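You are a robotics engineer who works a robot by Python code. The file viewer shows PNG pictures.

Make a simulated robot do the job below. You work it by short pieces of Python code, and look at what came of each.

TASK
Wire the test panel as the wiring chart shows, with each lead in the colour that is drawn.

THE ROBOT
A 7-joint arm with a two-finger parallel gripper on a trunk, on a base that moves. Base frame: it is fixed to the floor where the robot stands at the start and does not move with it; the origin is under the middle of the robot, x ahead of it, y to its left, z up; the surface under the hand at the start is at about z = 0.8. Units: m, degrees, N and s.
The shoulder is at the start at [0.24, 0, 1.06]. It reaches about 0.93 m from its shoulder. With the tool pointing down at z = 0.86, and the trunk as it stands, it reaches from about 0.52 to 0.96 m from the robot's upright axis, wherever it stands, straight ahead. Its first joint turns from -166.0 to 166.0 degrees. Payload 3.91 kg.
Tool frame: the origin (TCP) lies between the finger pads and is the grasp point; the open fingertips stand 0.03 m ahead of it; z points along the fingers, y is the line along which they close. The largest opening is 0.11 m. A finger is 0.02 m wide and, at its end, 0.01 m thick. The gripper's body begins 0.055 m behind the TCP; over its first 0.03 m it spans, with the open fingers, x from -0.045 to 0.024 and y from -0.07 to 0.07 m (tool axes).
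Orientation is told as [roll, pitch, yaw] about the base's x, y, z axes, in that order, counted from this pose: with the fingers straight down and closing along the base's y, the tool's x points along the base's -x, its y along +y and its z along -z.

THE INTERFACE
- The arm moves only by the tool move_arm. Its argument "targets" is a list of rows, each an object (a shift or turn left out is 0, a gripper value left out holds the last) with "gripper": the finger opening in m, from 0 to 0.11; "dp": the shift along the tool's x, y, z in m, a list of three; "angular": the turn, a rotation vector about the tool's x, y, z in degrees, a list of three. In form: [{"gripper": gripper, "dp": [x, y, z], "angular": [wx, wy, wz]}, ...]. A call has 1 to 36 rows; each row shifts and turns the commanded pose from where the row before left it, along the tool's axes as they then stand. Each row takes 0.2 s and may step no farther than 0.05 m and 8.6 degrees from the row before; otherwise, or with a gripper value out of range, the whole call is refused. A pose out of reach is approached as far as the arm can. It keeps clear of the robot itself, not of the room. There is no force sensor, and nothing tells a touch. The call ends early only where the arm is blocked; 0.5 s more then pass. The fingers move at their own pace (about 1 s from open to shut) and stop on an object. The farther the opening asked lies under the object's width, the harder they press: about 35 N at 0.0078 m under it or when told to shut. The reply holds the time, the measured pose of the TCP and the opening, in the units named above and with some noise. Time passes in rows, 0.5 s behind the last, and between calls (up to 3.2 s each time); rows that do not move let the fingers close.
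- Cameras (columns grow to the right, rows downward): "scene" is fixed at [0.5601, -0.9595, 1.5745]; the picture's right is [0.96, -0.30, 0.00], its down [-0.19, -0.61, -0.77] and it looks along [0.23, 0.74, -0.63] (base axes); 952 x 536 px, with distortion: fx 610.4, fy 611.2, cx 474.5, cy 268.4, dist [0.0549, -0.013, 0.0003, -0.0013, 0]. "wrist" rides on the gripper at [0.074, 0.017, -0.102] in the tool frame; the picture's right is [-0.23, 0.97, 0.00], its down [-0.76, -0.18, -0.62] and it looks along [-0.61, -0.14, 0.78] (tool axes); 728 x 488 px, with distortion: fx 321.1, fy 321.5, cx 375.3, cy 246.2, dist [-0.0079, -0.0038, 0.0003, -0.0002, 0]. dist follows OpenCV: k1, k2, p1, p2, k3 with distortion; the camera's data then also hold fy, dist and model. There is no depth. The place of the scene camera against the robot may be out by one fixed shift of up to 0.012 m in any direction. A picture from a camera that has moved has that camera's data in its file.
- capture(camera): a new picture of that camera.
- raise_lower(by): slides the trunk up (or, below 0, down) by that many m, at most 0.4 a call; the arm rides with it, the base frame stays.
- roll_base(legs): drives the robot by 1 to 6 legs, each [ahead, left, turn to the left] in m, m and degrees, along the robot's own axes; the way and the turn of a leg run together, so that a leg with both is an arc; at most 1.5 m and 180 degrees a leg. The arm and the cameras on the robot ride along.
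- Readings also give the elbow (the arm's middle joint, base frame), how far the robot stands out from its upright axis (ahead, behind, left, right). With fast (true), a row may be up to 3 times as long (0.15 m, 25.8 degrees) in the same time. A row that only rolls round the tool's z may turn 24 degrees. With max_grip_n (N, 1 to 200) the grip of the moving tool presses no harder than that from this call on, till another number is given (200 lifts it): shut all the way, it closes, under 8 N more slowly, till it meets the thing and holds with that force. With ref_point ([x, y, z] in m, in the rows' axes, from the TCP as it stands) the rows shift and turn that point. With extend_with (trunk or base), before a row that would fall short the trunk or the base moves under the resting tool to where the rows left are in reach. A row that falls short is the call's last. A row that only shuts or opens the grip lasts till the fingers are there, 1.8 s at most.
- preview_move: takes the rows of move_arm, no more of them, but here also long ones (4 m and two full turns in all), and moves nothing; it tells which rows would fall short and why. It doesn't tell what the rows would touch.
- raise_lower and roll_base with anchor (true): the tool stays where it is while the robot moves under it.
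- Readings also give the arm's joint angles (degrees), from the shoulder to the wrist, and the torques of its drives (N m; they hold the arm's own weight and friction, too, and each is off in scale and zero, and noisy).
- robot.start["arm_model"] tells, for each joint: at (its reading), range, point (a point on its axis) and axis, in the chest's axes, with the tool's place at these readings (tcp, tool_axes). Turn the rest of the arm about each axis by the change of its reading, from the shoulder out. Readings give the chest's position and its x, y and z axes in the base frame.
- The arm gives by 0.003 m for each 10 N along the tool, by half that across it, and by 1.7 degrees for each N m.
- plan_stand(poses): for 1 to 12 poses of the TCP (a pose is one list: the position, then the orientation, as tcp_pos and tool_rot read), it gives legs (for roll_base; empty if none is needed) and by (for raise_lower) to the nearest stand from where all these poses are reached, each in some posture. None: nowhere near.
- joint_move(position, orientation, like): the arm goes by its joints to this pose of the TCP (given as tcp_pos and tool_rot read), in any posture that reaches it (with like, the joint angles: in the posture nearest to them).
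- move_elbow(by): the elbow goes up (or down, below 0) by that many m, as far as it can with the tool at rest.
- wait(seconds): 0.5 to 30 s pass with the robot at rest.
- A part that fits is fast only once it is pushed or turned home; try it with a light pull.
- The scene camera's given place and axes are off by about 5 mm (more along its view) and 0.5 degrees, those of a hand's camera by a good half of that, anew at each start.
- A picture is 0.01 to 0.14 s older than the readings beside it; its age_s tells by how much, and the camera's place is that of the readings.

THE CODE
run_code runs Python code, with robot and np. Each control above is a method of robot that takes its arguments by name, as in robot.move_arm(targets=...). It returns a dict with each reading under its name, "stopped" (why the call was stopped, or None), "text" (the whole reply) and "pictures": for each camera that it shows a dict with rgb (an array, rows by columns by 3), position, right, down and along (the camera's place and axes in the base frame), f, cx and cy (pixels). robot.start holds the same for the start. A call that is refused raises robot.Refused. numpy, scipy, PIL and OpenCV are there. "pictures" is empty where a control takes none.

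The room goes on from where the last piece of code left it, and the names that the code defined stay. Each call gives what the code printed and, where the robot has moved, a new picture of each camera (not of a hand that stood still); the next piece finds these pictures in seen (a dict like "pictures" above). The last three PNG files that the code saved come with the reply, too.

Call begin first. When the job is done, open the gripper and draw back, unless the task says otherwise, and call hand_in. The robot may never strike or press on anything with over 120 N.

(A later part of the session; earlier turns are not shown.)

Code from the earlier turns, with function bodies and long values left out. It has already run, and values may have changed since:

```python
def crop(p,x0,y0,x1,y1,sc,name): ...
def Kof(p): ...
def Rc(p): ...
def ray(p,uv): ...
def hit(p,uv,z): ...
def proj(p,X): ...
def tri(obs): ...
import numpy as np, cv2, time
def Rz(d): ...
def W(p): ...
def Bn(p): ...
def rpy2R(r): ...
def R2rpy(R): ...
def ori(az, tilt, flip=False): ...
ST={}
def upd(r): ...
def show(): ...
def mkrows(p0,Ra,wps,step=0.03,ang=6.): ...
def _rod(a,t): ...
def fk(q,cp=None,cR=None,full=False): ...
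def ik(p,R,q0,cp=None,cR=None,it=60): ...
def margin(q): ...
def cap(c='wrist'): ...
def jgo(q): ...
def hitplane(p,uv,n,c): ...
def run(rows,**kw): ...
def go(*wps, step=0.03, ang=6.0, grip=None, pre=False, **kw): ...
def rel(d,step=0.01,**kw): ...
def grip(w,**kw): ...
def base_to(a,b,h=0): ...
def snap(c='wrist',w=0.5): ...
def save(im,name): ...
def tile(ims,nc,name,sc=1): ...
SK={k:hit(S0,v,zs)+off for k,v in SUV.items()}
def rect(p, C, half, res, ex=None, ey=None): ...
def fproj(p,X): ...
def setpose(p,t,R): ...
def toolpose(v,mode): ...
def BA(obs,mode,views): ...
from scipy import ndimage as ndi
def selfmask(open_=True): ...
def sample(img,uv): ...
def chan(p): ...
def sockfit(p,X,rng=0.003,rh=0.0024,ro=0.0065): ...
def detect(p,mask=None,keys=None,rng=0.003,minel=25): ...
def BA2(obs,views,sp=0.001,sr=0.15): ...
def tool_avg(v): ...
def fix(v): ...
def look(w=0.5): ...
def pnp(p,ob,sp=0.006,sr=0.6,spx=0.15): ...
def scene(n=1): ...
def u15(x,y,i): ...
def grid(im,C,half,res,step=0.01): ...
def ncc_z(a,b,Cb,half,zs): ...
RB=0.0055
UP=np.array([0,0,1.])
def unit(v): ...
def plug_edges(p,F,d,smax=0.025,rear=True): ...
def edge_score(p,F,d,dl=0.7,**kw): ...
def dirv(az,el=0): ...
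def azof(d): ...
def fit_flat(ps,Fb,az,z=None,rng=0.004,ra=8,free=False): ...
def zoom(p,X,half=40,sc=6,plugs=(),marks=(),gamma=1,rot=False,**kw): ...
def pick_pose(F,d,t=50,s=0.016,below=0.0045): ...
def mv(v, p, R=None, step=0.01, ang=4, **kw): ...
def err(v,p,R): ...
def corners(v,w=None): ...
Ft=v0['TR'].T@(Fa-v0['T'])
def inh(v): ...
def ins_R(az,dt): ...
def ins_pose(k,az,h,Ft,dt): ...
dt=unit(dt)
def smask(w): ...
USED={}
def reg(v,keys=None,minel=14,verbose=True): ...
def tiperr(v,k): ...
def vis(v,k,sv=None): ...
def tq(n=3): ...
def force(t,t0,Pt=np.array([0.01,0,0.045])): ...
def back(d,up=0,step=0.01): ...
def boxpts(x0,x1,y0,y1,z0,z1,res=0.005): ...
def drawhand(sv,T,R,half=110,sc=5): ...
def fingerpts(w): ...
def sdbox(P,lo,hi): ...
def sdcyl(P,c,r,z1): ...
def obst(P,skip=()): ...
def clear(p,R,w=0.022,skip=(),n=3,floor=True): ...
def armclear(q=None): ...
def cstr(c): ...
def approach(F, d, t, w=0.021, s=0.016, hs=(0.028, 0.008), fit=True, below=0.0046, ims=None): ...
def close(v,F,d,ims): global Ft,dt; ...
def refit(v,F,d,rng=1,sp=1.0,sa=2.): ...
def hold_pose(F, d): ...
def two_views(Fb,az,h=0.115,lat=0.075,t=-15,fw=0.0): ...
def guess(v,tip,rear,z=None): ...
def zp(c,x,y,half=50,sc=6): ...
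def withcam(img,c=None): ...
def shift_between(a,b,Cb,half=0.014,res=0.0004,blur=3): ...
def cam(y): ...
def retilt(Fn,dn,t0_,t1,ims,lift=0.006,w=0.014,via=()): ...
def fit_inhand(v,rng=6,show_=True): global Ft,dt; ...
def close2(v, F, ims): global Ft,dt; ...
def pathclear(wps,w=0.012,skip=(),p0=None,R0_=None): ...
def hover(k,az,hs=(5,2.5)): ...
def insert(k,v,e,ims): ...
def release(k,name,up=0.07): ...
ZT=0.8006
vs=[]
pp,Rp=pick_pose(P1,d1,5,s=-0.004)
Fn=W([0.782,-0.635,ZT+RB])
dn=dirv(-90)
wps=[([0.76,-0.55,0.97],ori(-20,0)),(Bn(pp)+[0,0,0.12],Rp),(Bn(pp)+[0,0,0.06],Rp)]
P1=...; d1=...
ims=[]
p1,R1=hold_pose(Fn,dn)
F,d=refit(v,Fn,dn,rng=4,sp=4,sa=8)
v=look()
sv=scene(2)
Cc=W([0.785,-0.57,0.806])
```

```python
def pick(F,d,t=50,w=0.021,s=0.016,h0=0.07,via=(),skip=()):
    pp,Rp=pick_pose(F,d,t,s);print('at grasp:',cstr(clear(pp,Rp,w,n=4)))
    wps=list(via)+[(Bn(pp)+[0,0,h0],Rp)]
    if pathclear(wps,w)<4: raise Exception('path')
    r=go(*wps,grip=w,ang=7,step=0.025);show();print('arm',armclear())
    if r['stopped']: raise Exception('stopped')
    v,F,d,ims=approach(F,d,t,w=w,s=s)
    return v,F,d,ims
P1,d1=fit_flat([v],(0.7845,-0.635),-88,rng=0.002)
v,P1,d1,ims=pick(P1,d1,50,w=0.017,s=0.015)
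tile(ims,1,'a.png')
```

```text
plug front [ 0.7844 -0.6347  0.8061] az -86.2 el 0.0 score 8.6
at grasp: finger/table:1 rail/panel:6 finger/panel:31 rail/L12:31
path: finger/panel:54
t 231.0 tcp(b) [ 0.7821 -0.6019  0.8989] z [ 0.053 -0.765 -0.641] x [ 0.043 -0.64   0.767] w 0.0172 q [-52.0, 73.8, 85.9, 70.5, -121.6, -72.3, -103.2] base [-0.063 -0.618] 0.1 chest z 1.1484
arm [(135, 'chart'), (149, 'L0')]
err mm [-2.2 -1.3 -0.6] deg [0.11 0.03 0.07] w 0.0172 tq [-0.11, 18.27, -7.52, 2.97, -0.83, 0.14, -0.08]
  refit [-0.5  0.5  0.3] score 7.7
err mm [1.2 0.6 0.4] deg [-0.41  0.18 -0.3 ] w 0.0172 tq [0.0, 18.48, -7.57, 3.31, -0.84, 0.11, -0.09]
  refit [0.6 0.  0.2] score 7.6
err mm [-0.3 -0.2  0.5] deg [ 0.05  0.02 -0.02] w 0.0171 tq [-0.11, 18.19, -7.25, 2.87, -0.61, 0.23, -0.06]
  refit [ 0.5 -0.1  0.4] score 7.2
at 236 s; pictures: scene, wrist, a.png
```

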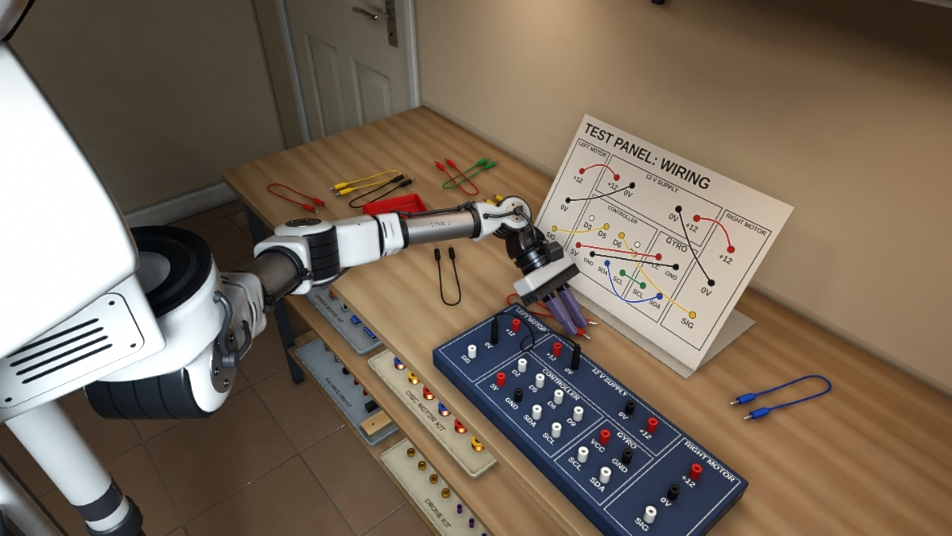

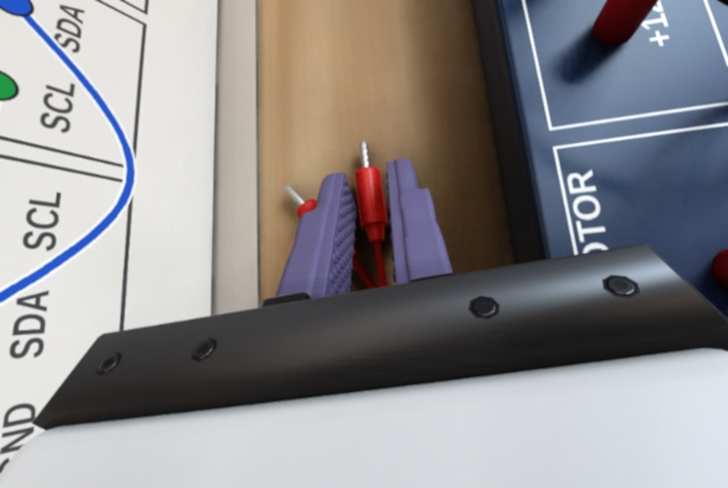

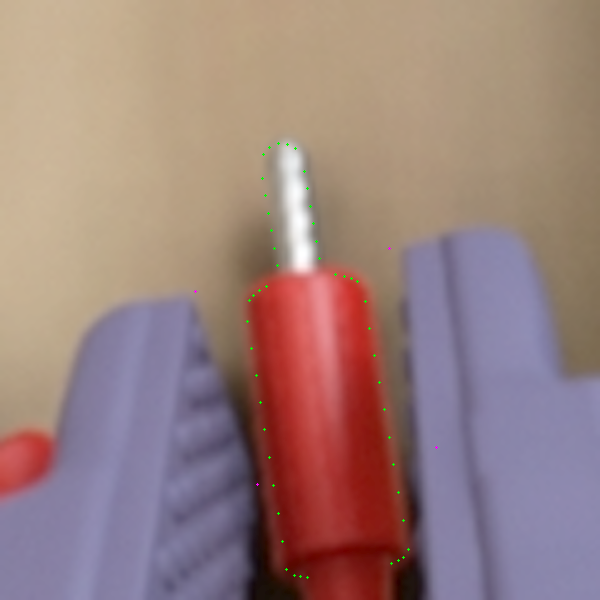

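```python
v=close2(v,P1,ims);Ft[1]=0.0001
for az in (60,45,30,15,0,-20): print(az,cstr(clear(*ins_pose('S12L',az,-0.016,Ft,dt),0.024,skip=['S12L'])))
az=25;pi,Ri=ins_pose('S12L',az,0.04,Ft,dt)
wps=[([0.78,-0.605,0.89],ori(90,-40)),([0.76,-0.63,0.96],ori(70,0)),(Bn(pi)+[0.01,0,0.02],Ri),(Bn(pi),Ri)]
go(*wps,pre=True,ang=8)
if pathclear(wps)>5:
    rel([0,0,0.015]);go(*wps,step=0.015,ang=5);show()
    v,e=hover('S12L',az);sv=scene(2);tile(vis(v,'S12L',sv)+ims[-1:],2,'a.png')
```

```text
width 0.0104
  inhand fit [-0.11 -0.59  0.5 ] score 7.0 Ft [0.0031 0.0003 0.0386] a 40.0 s 15.0 below 4.5
60 finger/S0L:-3 finger/panel:20 finger/D3:35
45 finger/S0L:-5 finger/panel:20 finger/D3:31
30 finger/S0L:1 finger/panel:20 finger/D3:31
15 finger/S0L:6 finger/panel:20 finger/D3:34
0 finger/S0L:9 finger/panel:20 rail/L0:30
-20 finger/S0L:12 finger/panel:20 rail/L0:25
every row is in reach
path: finger/table:15 finger/panel:51 finger/S0L:48 finger/S0L:30
t 244.5 tcp(b) [ 0.6741 -0.667   0.9436] z [ 0.581  0.275 -0.766] x [-0.695 -0.323 -0.643] w 0.0104 q [-43.3, 105.5, 106.7, 125.3, -54.5, -81.6, -114.7] base [-0.063 -0.618] 0.1 chest z 1.1494
reg ['L12', 'S12L'] dT [ 0.5 -0.5 -0.3] rms 0.10
tip-socket mm [ 1.92 -0.14 12.6 ] lean [ 0.3  -0.24] tq [-0.25, 14.11, -7.16, -0.13, 0.73, -0.3, -0.08]
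tip-socket mm [ 0.16 -0.14  4.06] lean [ 0.3  -0.24] tq [-0.29, 13.82, -7.16, -0.16, 0.72, -0.35, -0.06]
tip-socket mm [ 0.03 -0.13  3.01] lean [ 0.26 -0.26] tq [-0.19, 13.77, -7.28, -0.11, 0.76, -0.37, -0.05]
at 249 s; pictures: scene, wrist, a.png
```

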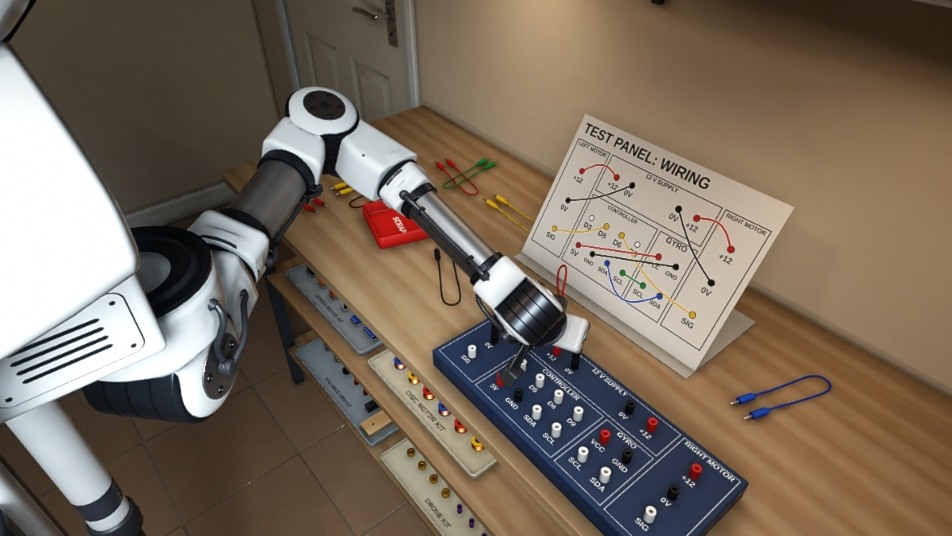

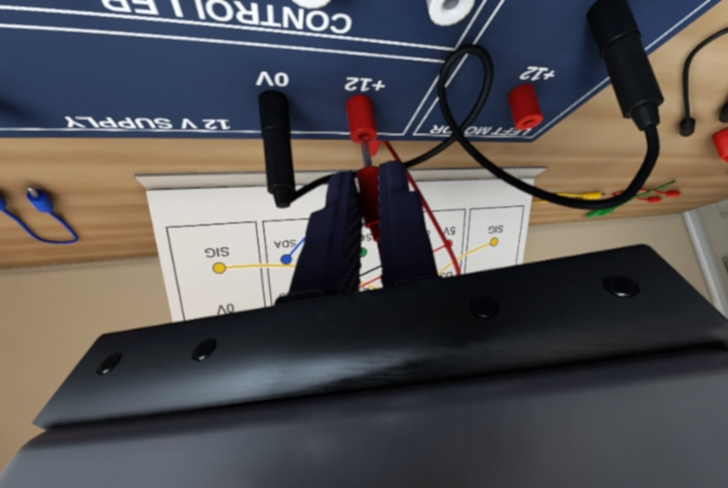

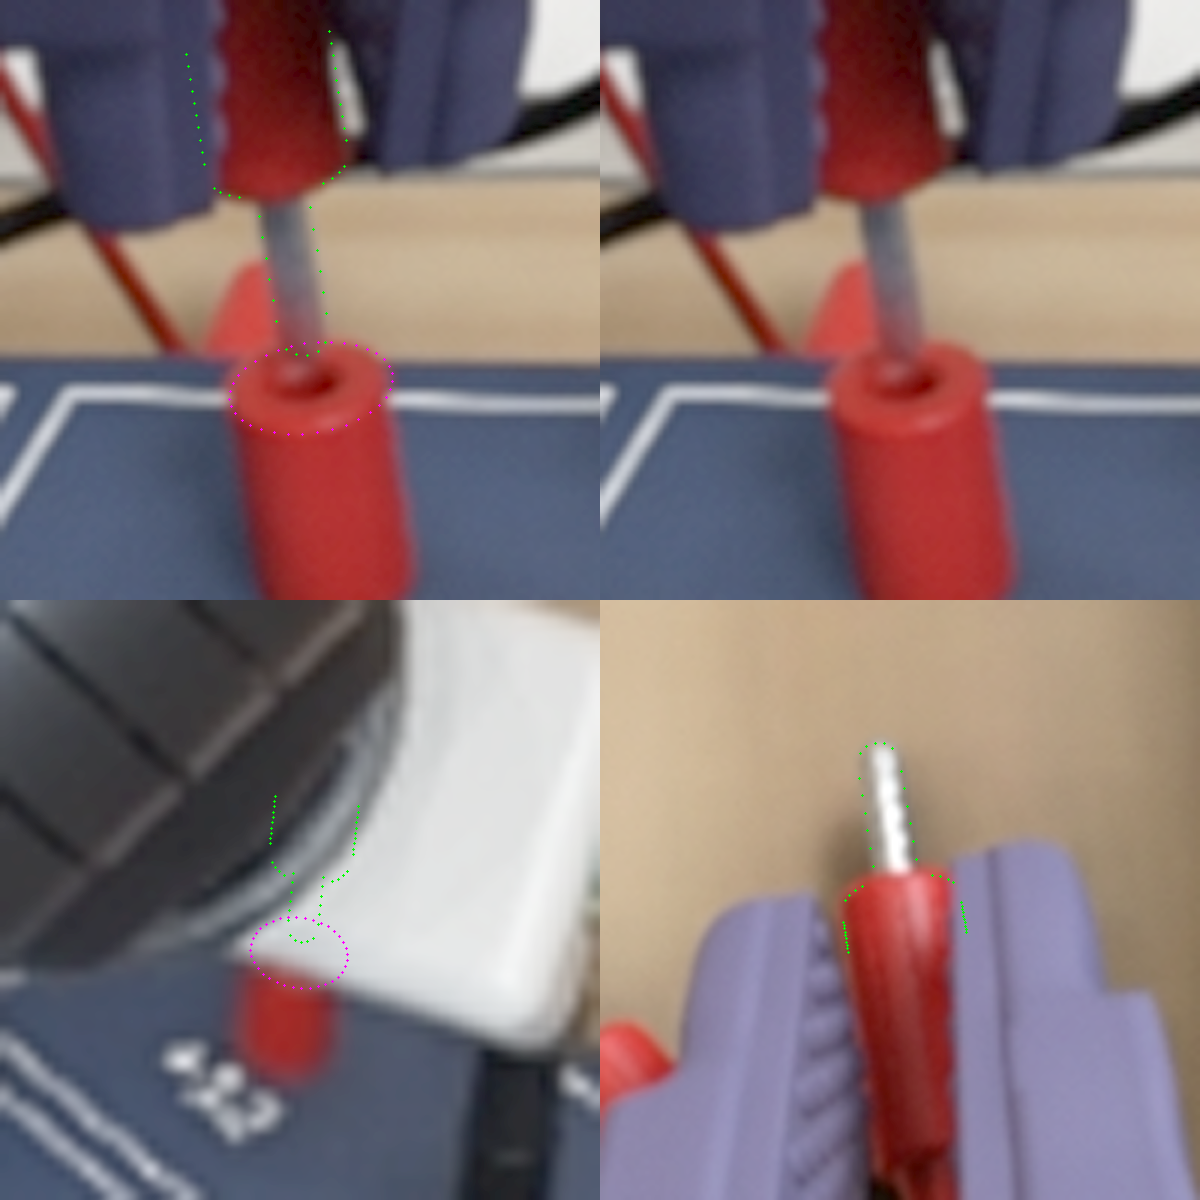

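```python
def release(k,name,up=0.07,w=0.02):
    grip(w);USED[k]=name;back(0.035,0.005);rel([0,0,up],step=0.02)
ims=[];ok,t0=insert('S12L',v,e,ims);print(ok)
if ok:
    release('S12L','red3',w=0.018)
    go(([0.66,-0.60,1.04],ori(0,0)),grip=0.11);v=look();go(([0.58,-0.42,1.04],ori(-10,0)));sv=scene(2)
    ims+=[zoom(sv,W([0.72,-0.62,0.86]),75,4,gamma=0.8),zoom(v,W([0.74,-0.62,0.83]),100,3,rot=True,gamma=0.8)]
tile(ims,3,'a.png')
```

```text
e [-0.8  0.3  0.8] F [ 0.1  0.1 -0.1]
  e [-1.9 -1.7 -2.8] F [ 0.5 -0.4  2.7]
  e [-0.   0.1 -7.4] F [0.9 0.2 2.5]
  e [ 0.2  0.3 -9.7] F [-0.  -0.8  6.3]
  e [  0.    0.2 -10.8] F [-0.7  0.2 10.2]
  e [ -0.4  -0.3 -14.7] F [3.  0.  8.2]
  e [ -0.2  -0.1 -14.9] F [-0.7  0.8 15.2]
  e [ -0.4  -0.2 -14.8] F [-0.  -0.3  4.9]
  e [ -0.4  -0.2 -14.7] F [-1.2 -1.4 -8.8]
pull test: moved 0.2 mm at -8.8 N
True
at 275 s; pictures: scene, wrist, a.png
```

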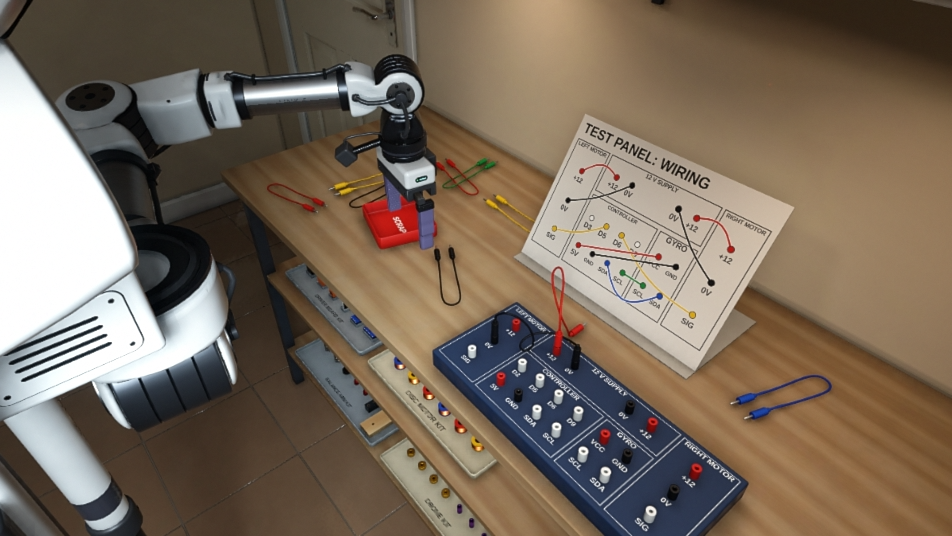

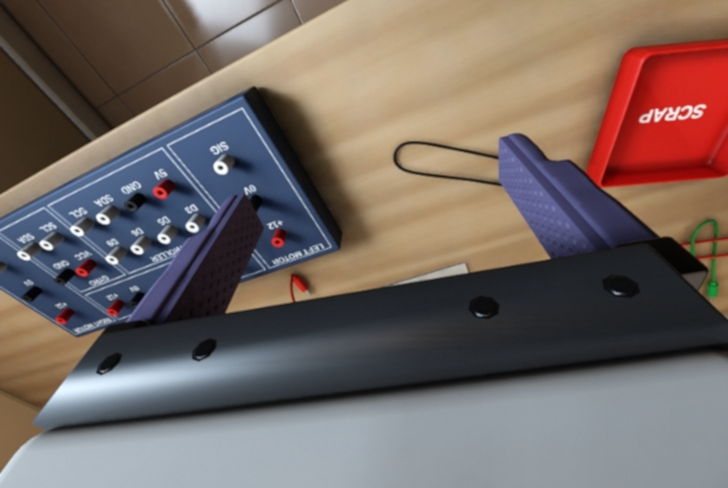

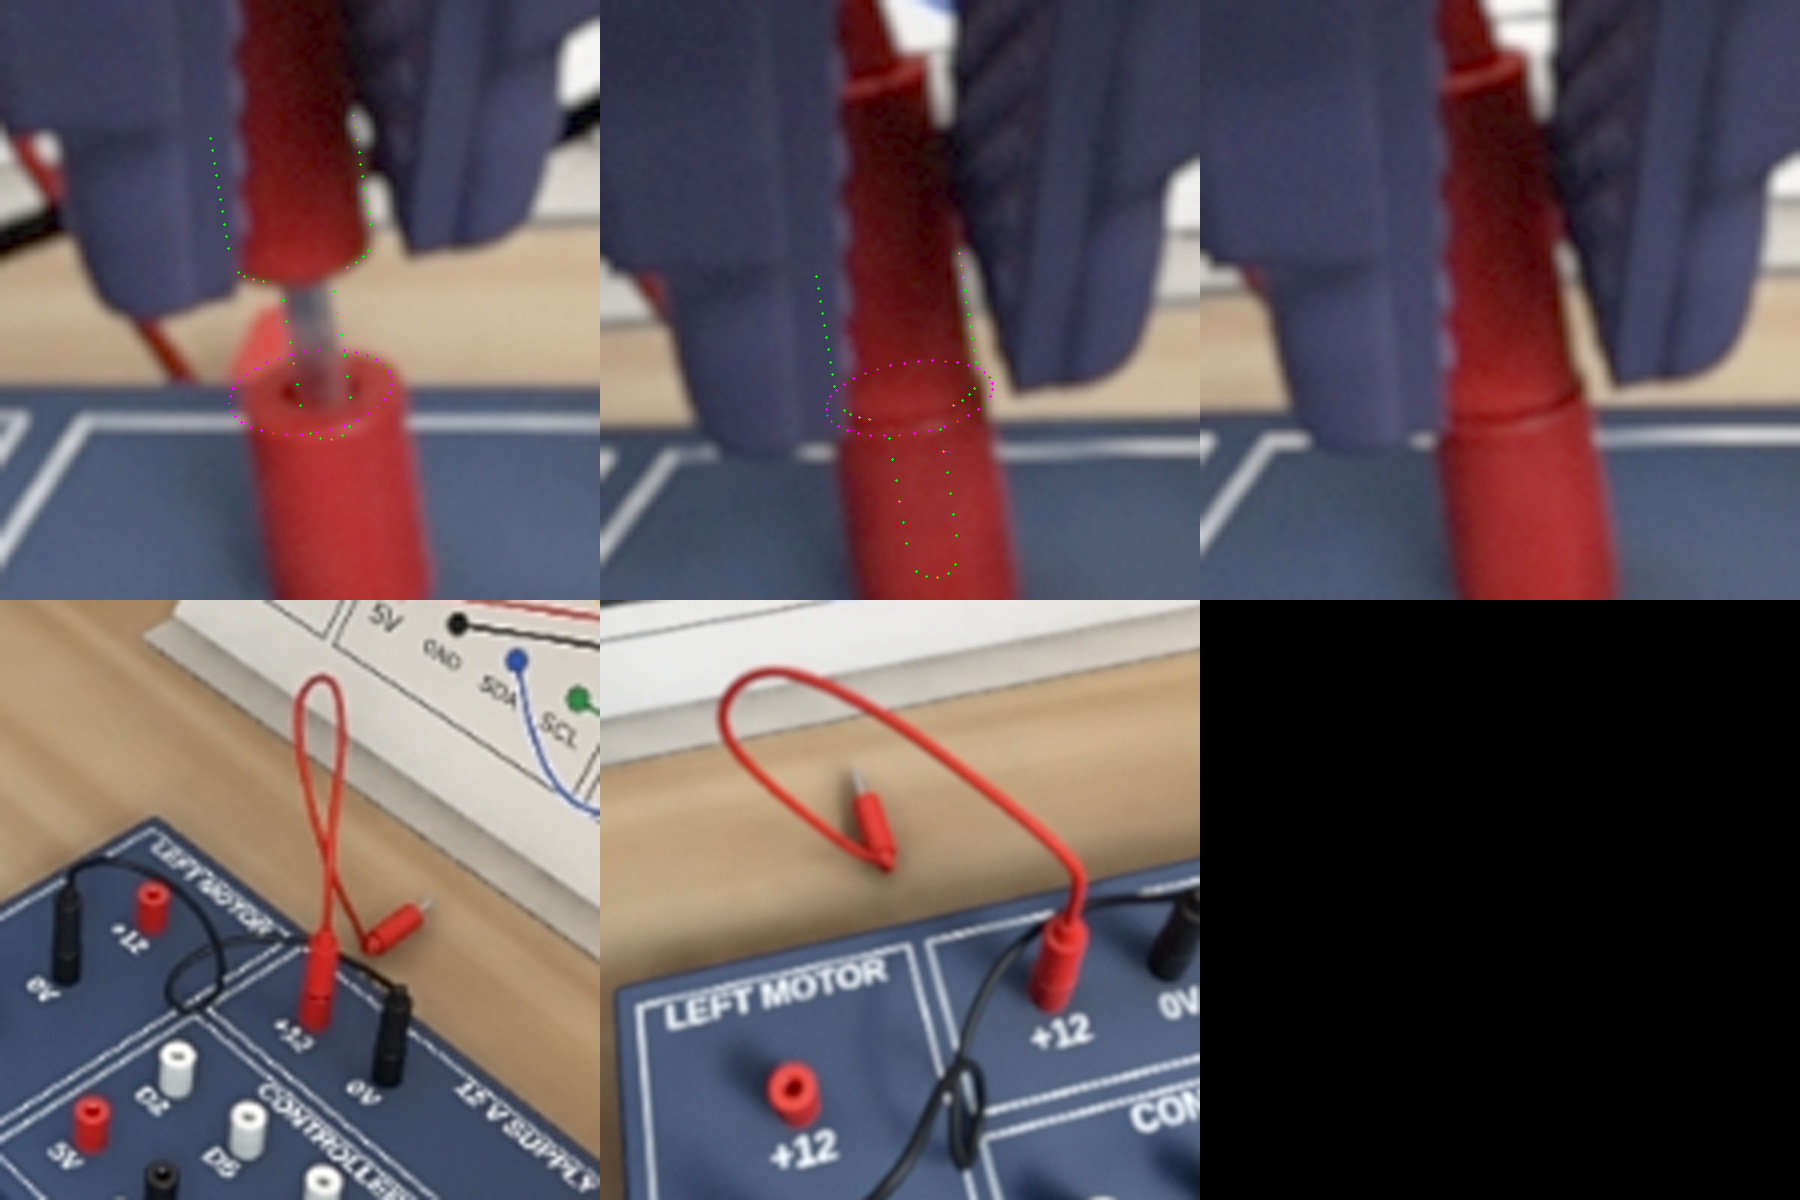

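```python
vs=[v,sv]
go(([0.76,-0.52,1.04],ori(-70,0)));vs.append(look());show()
go(([0.72,-0.74,1.04],ori(60,0)),ang=8);vs.append(look());show()
def cmask(p,col):
    I=p['rgb'].astype(float);r,g,b=I[...,0],I[...,1],I[...,2]
    if col=='red': m=(r>1.75*g+8)&(r>1.6*b)
    if col=='yellow': m=(r>1.9*b+20)&(g>1.7*b+10)&(g>0.68*r)
    if col=='green': m=(g>1.12*r+3)&(g>1.1*b)
    if col=='blue': m=(b>1.9*r+25)&(b>1.45*g)
    if col=='black': m=I.max(2)<55
    return m
def carve(ps,col,lo,hi,res=0.002,need=None):
    G=np.stack(np.meshgrid(*[np.arange(a,b,res) for a,b in zip(lo,hi)],indexing='ij'),-1).reshape(-1,3);X=W(G);good=np.zeros(len(G),int);bad=np.zeros(len(G),int)
    for p in ps:
        m=ndi.binary_dilation(cmask(p,col),iterations=1);uv=np.round(fproj(p,X)).astype(int);H,Wd=m.shape
        ins=(uv[:,0]>=0)&(uv[:,0]<Wd)&(uv[:,1]>=0)&(uv[:,1]<H);u=np.clip(uv,0,[Wd-1,H-1])
        if H==488: ins&=smask(p['r']['width'])[u[:,1],u[:,0]]==0
        hitm=m[u[:,1],u[:,0]];good+=ins&hitm;bad+=ins&~hitm
    return G[(good>=(need or 3))&(bad==0)]
import matplotlib;matplotlib.use('Agg');import matplotlib.pyplot as plt
def plot3(G,name):
    f,ax=plt.subplots(1,3,figsize=(15,5))
    ax[0].scatter(-G[:,1],G[:,0],c=G[:,2],s=4);ax[0].set_xlabel('-b');ax[0].set_ylabel('a')
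    ax[1].scatter(-G[:,1],G[:,2],c=G[:,0],s=4);ax[1].set_xlabel('-b');ax[2].scatter(G[:,0],G[:,2],c=G[:,1],s=4);ax[2].set_xlabel('a')
    for a in ax: a.set_aspect('equal');a.grid()
    f.tight_layout();f.savefig(name,dpi=90);plt.close(f)
G=carve(vs,'red',(0.66,-0.72,0.8),(0.88,-0.5,1.02));print(len(G));plot3(G,'a.png')
tile([zoom(u,W([0.75,-0.61,0.86]),125,2) for u in vs],4,'b.png')
```

```text
t 278.5 tcp(b) [ 0.757  -0.5206  1.04  ] z [ 0.006  0.004 -1.   ] x [-0.34   0.94   0.002] w 0.1101 q [-50.5, 99.3, 86.5, 81.1, -98.3, -94.7, 39.0] base [-0.063 -0.618] 0.1 chest z 1.1489
t 282.9 tcp(b) [ 0.7213 -0.7398  1.0399] z [-0.007  0.002 -1.   ] x [-0.498 -0.867  0.002] w 0.1101 q [-32.0, 107.4, 93.9, 88.3, -107.8, -87.0, -115.1] base [-0.063 -0.618] 0.1 chest z 1.1488
Traceback (most recent call last):
  File "code47", line 21, in <module>
    import matplotlib;matplotlib.use('Agg');import matplotlib.pyplot as plt
    ^^^^^^^^^^^^^^^^^
ModuleNotFoundError: No module named 'matplotlib'
at 283 s; pictures: scene, wrist
```

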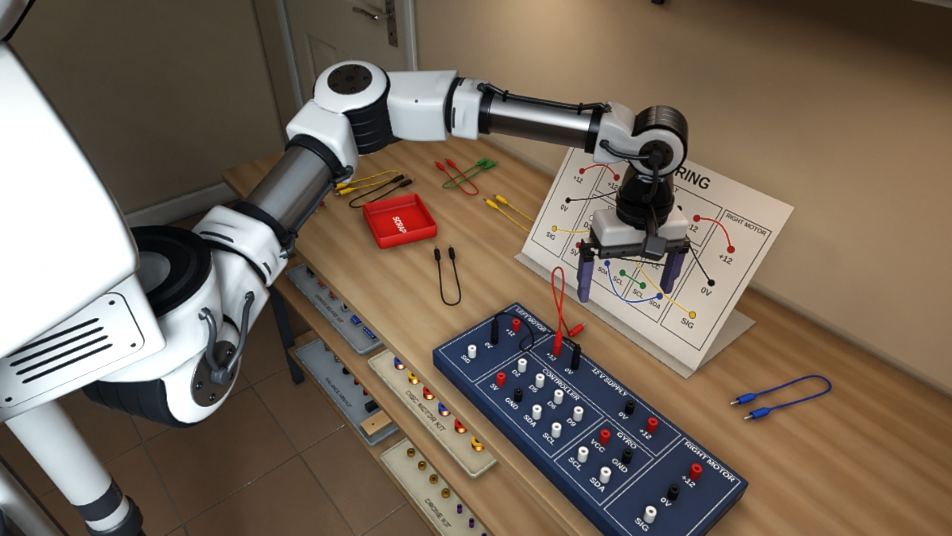

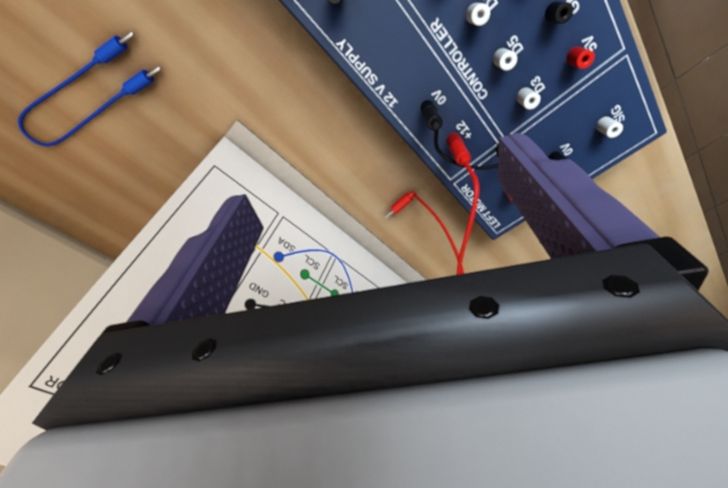

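```python
def plot3(G,name,H=None,sc=2000):
    A=G if H is None else np.r_[G,H];lo=np.floor(A.min(0)/0.02)*0.02-0.02;hi=np.ceil(A.max(0)/0.02)*0.02+0.02;ims=[]
    for (i,si),(j,sj),k in (((1,-1),(0,1),2),((1,-1),(2,1),0),((0,1),(2,1),1)):
        im=np.full((640,600,3),255,np.uint8);s_=min(sc,580/(hi[i]-lo[i]),620/(hi[j]-lo[j]))
        fx=lambda x:int(((x-lo[i]) if si>0 else (hi[i]-x))*s_)+10;fy=lambda y:int((hi[j]-y)*s_)+10
        for x in np.arange(lo[i],hi[i]+1e-6,0.02): cv2.line(im,(fx(x),0),(fx(x),640),(220,220,220));cv2.putText(im,'%.2f'%abs(x),(fx(x)-14,632),0,0.35,(0,0,0))
        for y in np.arange(lo[j],hi[j]+1e-6,0.02): cv2.line(im,(0,fy(y)),(600,fy(y)),(220,220,220));cv2.putText(im,'%.2f'%y,(0,fy(y)),0,0.35,(0,0,0))
        col=cv2.applyColorMap(np.uint8(255*(G[:,k]-lo[k])/(hi[k]-lo[k]))[:,None],cv2.COLORMAP_TURBO)[:,0,::-1]
        if H is not None:
            for g in H: cv2.circle(im,(fx(g[i]),fy(g[j])),0,(120,120,120),-1)
        for g,c in zip(G,col): cv2.circle(im,(fx(g[i]),fy(g[j])),2,tuple(int(x) for x in c),-1)
        ims.append(im)
    tile(ims,3,name)
G=carve(vs,'red',(0.66,-0.72,0.8),(0.88,-0.5,1.02));print(len(G));plot3(G,'a.png')
tile([zoom(u,W([0.75,-0.61,0.86]),110,2) for u in vs],4,'b.png')
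```

```text
3985
at 283 s; pictures: a.png, b.png
```

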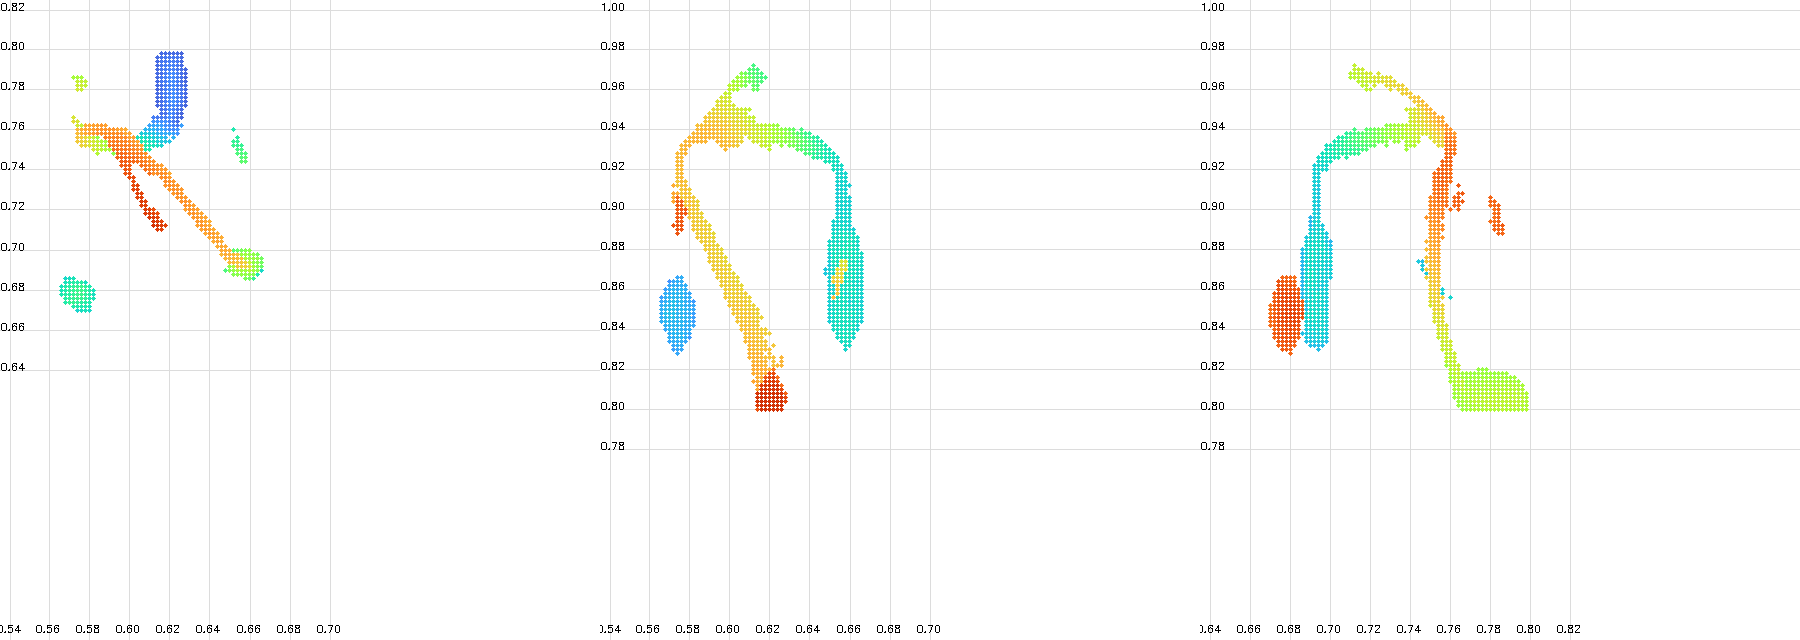

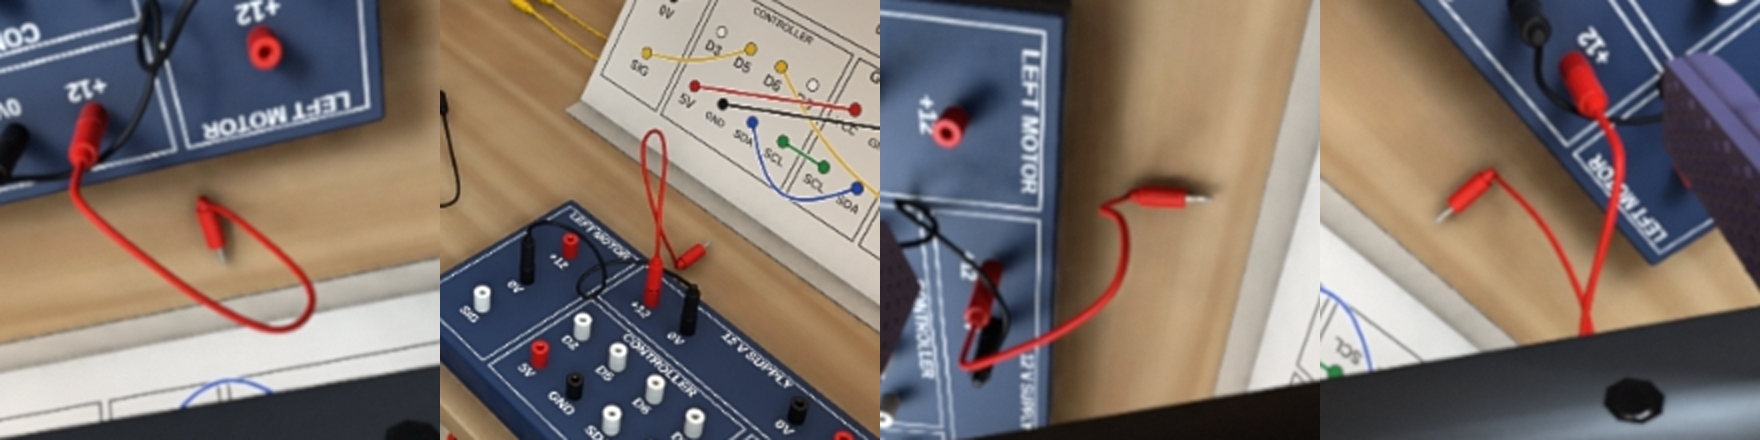

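```python
def pick_pose(F,d,t=50,s=0.016,below=0.0045,flip=False):
    t=np.radians(t);up=unit(UP-(UP@d)*d);z=-np.cos(t)*up+np.sin(t)*d;x=np.sin(t)*up+np.cos(t)*d;R=np.stack([x,np.cross(z,x),z],1)
    p=F-s*d-below*up-R@np.array([-0.01,0,0.03])
    if t<0: p=p-0.02*np.sin(t)*up
    return p,(R@Rz(180) if flip else R)
FB,dB=fit_flat([vs[0],vs[2],vs[3]],(0.795,-0.621),0,free=True)
FB[2]=ZT+RB;dB=dirv(azof(dB))
pp,Rp=pick_pose(FB,dB,0,s=0.021);print(Bn(pp),cstr(clear(pp,Rp,0.03,n=4)))
p0=pp+0.022*dB
wps=[([0.76,-0.70,1.06],ori(-20,0)),([0.78,-0.66,1.05],ori(-110,0)),(Bn(p0)+[0,0,0.19],Rp),(Bn(p0)+[0,0,0.03],Rp)]
pathclear(wps,0.03);print(cstr(clear(p0,Rp,0.03,n=4)))
go(*wps,pre=True,ang=8.5,step=0.05)
```

```text
plug front [ 0.7963 -0.6201  0.8059] az 3.0 el 0.3 score 8.1
[ 0.7853 -0.6207  0.8316] finger/table:1 cam/chart:38 box/S12L:44 finger/panel:49
path: wrist/shelf:86 wrist/shelf:85 wrist/shelf:88 finger/table:31
finger/table:1 cam/chart:19 finger/chart:35 brk/chart:53
every row is in reach
at 283 s; pictures: scene, wrist
```

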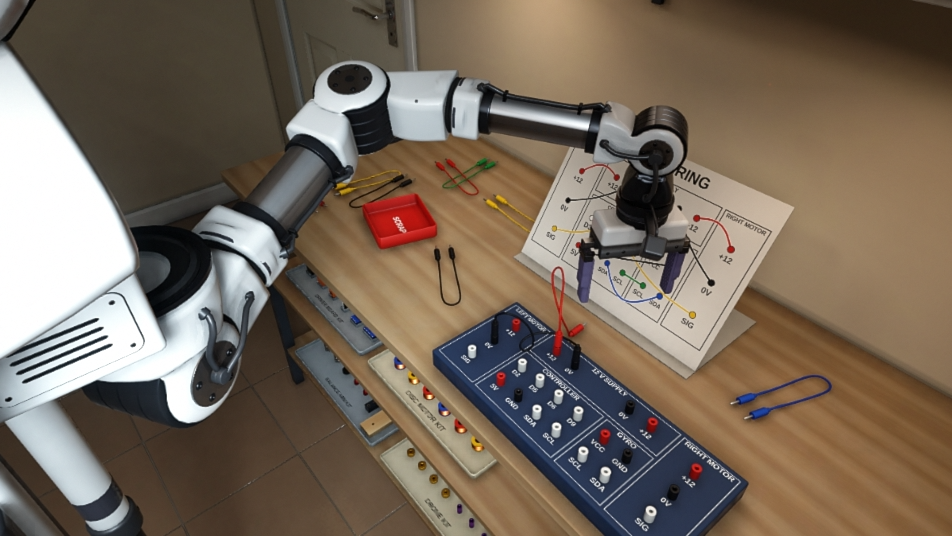

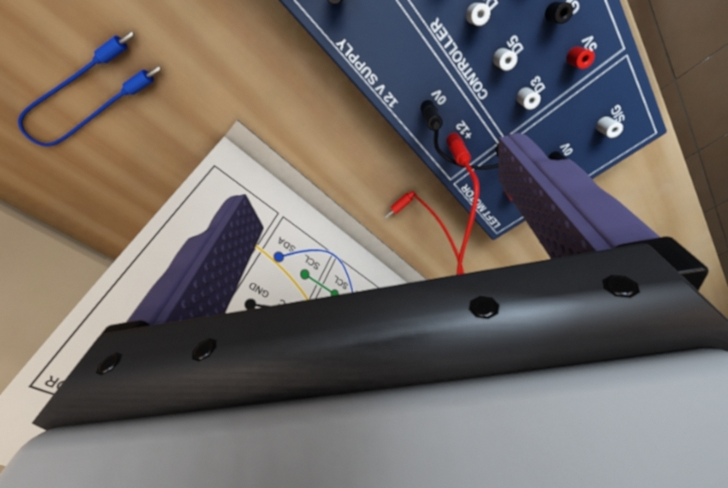

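```python
go(*wps,grip=0.03,ang=8,step=0.02);show();v=look();ims=[zoom(v,FB,60,5,[(FB,dB)],gamma=0.7)]
FB,dB=refit(v,FB,dB,rng=2,sp=2,sa=4);pp,Rp=pick_pose(FB,dB,0,s=0.021)
mv(v,pp+0.022*dB+0.002*UP,Rp,step=0.008);v=look();ims.append(zoom(v,FB,60,5,[(FB,dB)],gamma=0.7))
mv(v,pp+0.0005*UP,Rp,step=0.005);v=look();err(v,pp,Rp);ims.append(zoom(v,FB,60,5,[(FB,dB)],gamma=0.7));tile(ims,3,'a.png')
```

```text
t 292.2 tcp(b) [ 0.806  -0.6179  0.8619] z [ 0.002 -0.003 -1.   ] x [0.999 0.049 0.002] w 0.03 q [-34.8, 83.3, 93.0, 69.2, -84.8, -84.6, 142.4] base [-0.063 -0.618] 0.1 chest z 1.1463
  refit [0.6 0.2 0.8] score 8.2
err mm [-0.3 -0.5 -0.3] deg [0.15 0.29 0.05] w 0.03 tq [-0.15, 18.9, -7.68, 0.99, 0.04, 0.01, -0.05]
at 296 s; pictures: scene, wrist, a.png
```

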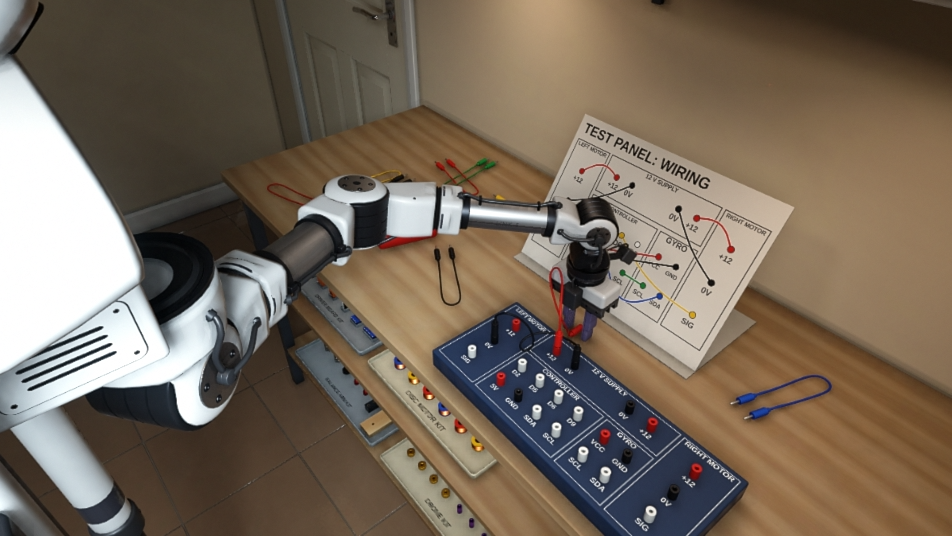

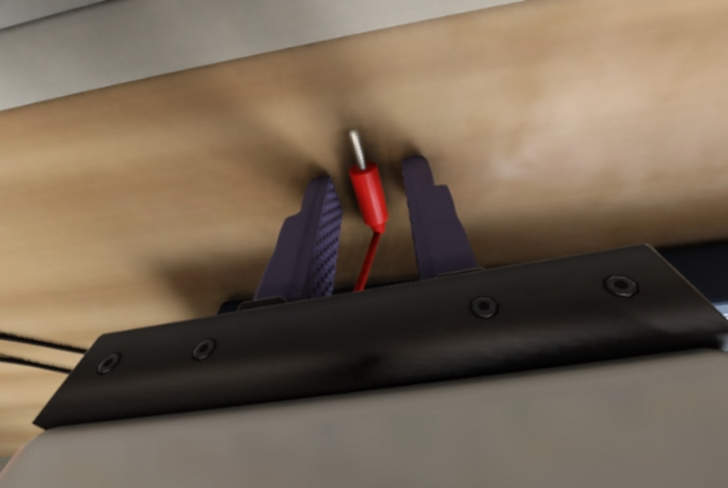

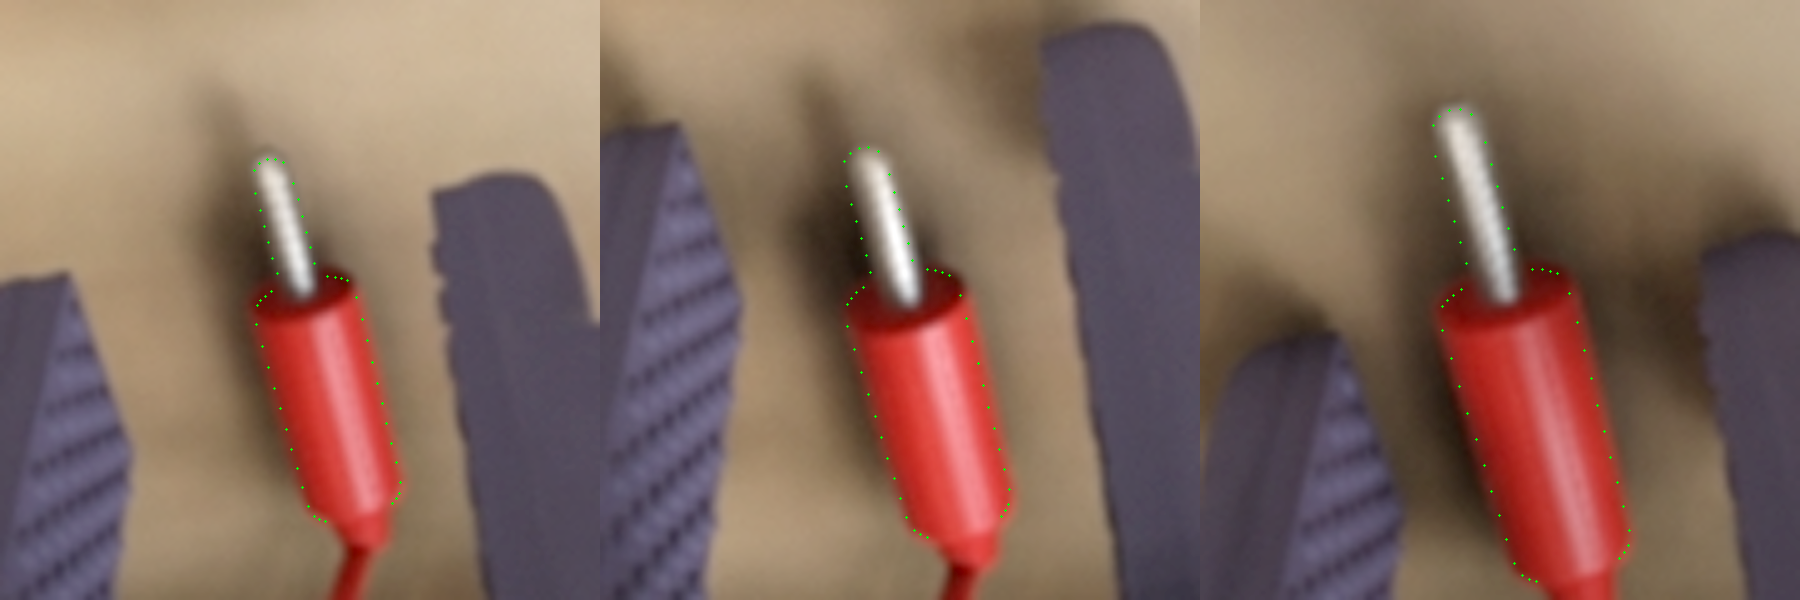

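```python
ims=[];v=close2(v,FB,ims)
def prev(wps):
    rows=mkrows(ST['p'],ST['R'],[(W(p),R) for p,R in wps],0.3,60)
    return robot.preview_move(targets=rows[:36])['text']
for Fb,az in (((0.785,-0.49),90),((0.775,-0.47),110),((0.76,-0.46),130),((0.72,-0.46),150),((0.785,-0.76),-90)):
    Fn=W(list(Fb)+[ZT+RB]);dn=dirv(az);p1,R1=hold_pose(Fn,dn);p2,R2=pick_pose(Fn,dn,50)
    q,e=ik(p2,R2,ST['q'])
    print(Fb,az,'dist %.3f'%np.linalg.norm((Fn-0.033*dn-SK['S12L'])[:2]),cstr(clear(p2,R2,0.014,n=3,floor=False)),'|',q.round(0),prev([(Bn(p1),R1),(Bn(p2),R2)]))
```

```text
width 0.0105
  inhand fit [0.43 0.04 0.08] score 6.5 Ft [0.0118 0.0003 0.0251] a 90.2 s 21.8 below 4.8
(0.785, -0.49) 90 dist 0.163 rail/panel:6 rail/chart:29 box/table:34 | [ -27.   85.  113.   68.  -59. -102.   45.] every row is in reach
(0.775, -0.47) 110 dist 0.182 rail/chart:14 rail/panel:23 box/table:34 | [ -20.   83.  112.   48.  -66. -107.   42.] every row is in reach
(0.76, -0.46) 130 dist 0.194 wrist/chart:-0 rail/chart:8 box/chart:20 | [  -8.   75.   90.   14.  -52. -112.   46.] every row is in reach
(0.72, -0.46) 150 dist 0.189 wrist/chart:-0 finger/panel:29 box/chart:32 | [  -9.   77.  104.    7.  -76. -115.   34.] every row is in reach
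(0.785, -0.76) -90 dist 0.115 rail/panel:6 rail/S12L:20 rail/S0L:20 | [-35.  52.  60.  69. -91. -81. 172.] would fall short: row 1, 2, 3 (row 1: joint 7 at its end (1 is at the shoulder); short by 0.011 m and 8.0 degrees; another posture of the arm reaches the last pose; with extend_with the robot looks for a place from which the rows are in reach)
at 298 s; pictures: scene, wrist
```

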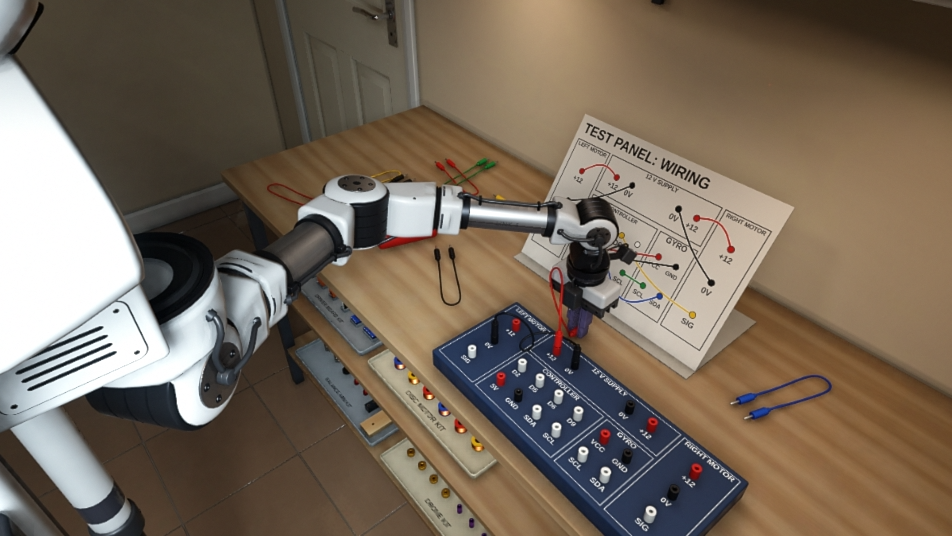

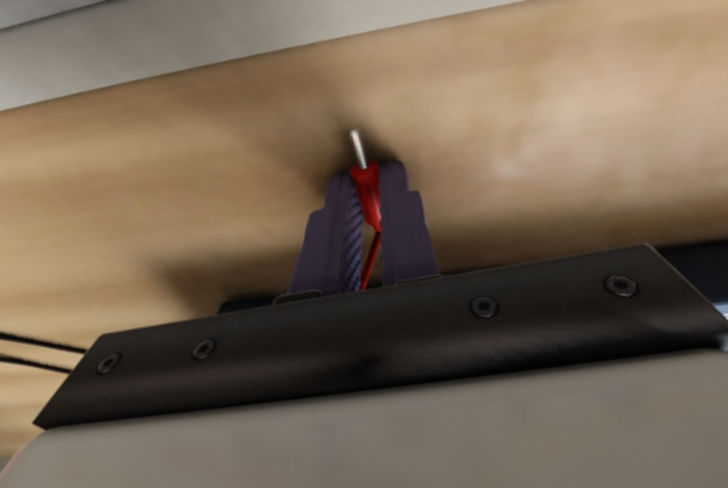

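```python
def cur_s(): return (Ft-[-0.01,0,0.03])@dt
def retilt(Fn,dn,t1,ims,lift=0.008,w=0.014,via=(),s1=0.016,zc=0.0006):
    p1,R1=hold_pose(Fn,dn);t0_=90-np.degrees(np.arctan2(dt[0],dt[2]));s0=cur_s()
    wps=list(via)+[(Bn(p1)+[0,0,lift],R1)];rel([0,0,lift])
    print('station',cstr(clear(*pick_pose(Fn,dn,t1),w,n=4)));
    if pathclear(wps)<2: raise Exception('path')
    r=go(*wps,step=0.012,ang=5);v=look();mv(v,p1+zc*UP,R1,step=0.005);grip(w);v=look()
    n=int(abs(t1-t0_)/4)+1
    wps=[pick_pose(Fn,dn,t0_+(t1-t0_)*u,s=s0+(s1-s0)*u,below=0.0038 if u<1 else 0.0046) for u in np.linspace(0,1,n+1)[1:]]
    run(mkrows(v['T'],v['TR'],wps,0.01,5));v=look();err(v,*wps[-1])
    if abs(v['T'][2]-wps[-1][0][2])>0.0007: rel([0,0,wps[-1][0][2]-v['T'][2]]);v=look();err(v,*wps[-1])
    ims.append(zoom(v,Fn,60,5,[(Fn,dn)],corners(v),gamma=0.7))
    return close2(v,Fn,ims)
Fn=W([0.785,-0.47,ZT+RB]);dn=dirv(95);ims=[]
v=retilt(Fn,dn,50,ims,via=[([0.785,-0.57,0.84],ori(-140,0))]);show()
sv=scene(2);ims.append(zoom(sv,Fn,50,6,[inh(v)],gamma=0.7));tile(ims,3,'a.png')
```

```text
station finger/table:1 rail/panel:8 rail/chart:22 box/table:34
path: finger/table:9 finger/table:9
err mm [ 1.7 -0.4 -0.9] deg [-0.18  0.13  0.01] w 0.0135 tq [-0.4, 20.7, -5.73, -0.85, 0.69, -0.66, -0.08]
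err mm [ 1.8 -0.3 -0.8] deg [-0.18  0.13  0.01] w 0.0135 tq [-0.12, 20.41, -5.58, -1.21, 0.63, -0.67, -0.05]
width 0.0106
  inhand fit [-7.33  0.19 -0.  ] score 6.0 Ft [-0.0014  0.0003  0.0336] a 40.0 s 8.2 below 4.3
t 311.4 tcp(b) [ 0.7889 -0.501   0.8287] z [-0.068  0.763 -0.643] x [-0.054  0.641  0.766] w 0.0106 q [-25.5, 84.0, 113.7, 61.6, -60.0, -101.7, 45.0] base [-0.063 -0.618] 0.1 chest z 1.1533
at 311 s; pictures: scene, wrist, a.png
```

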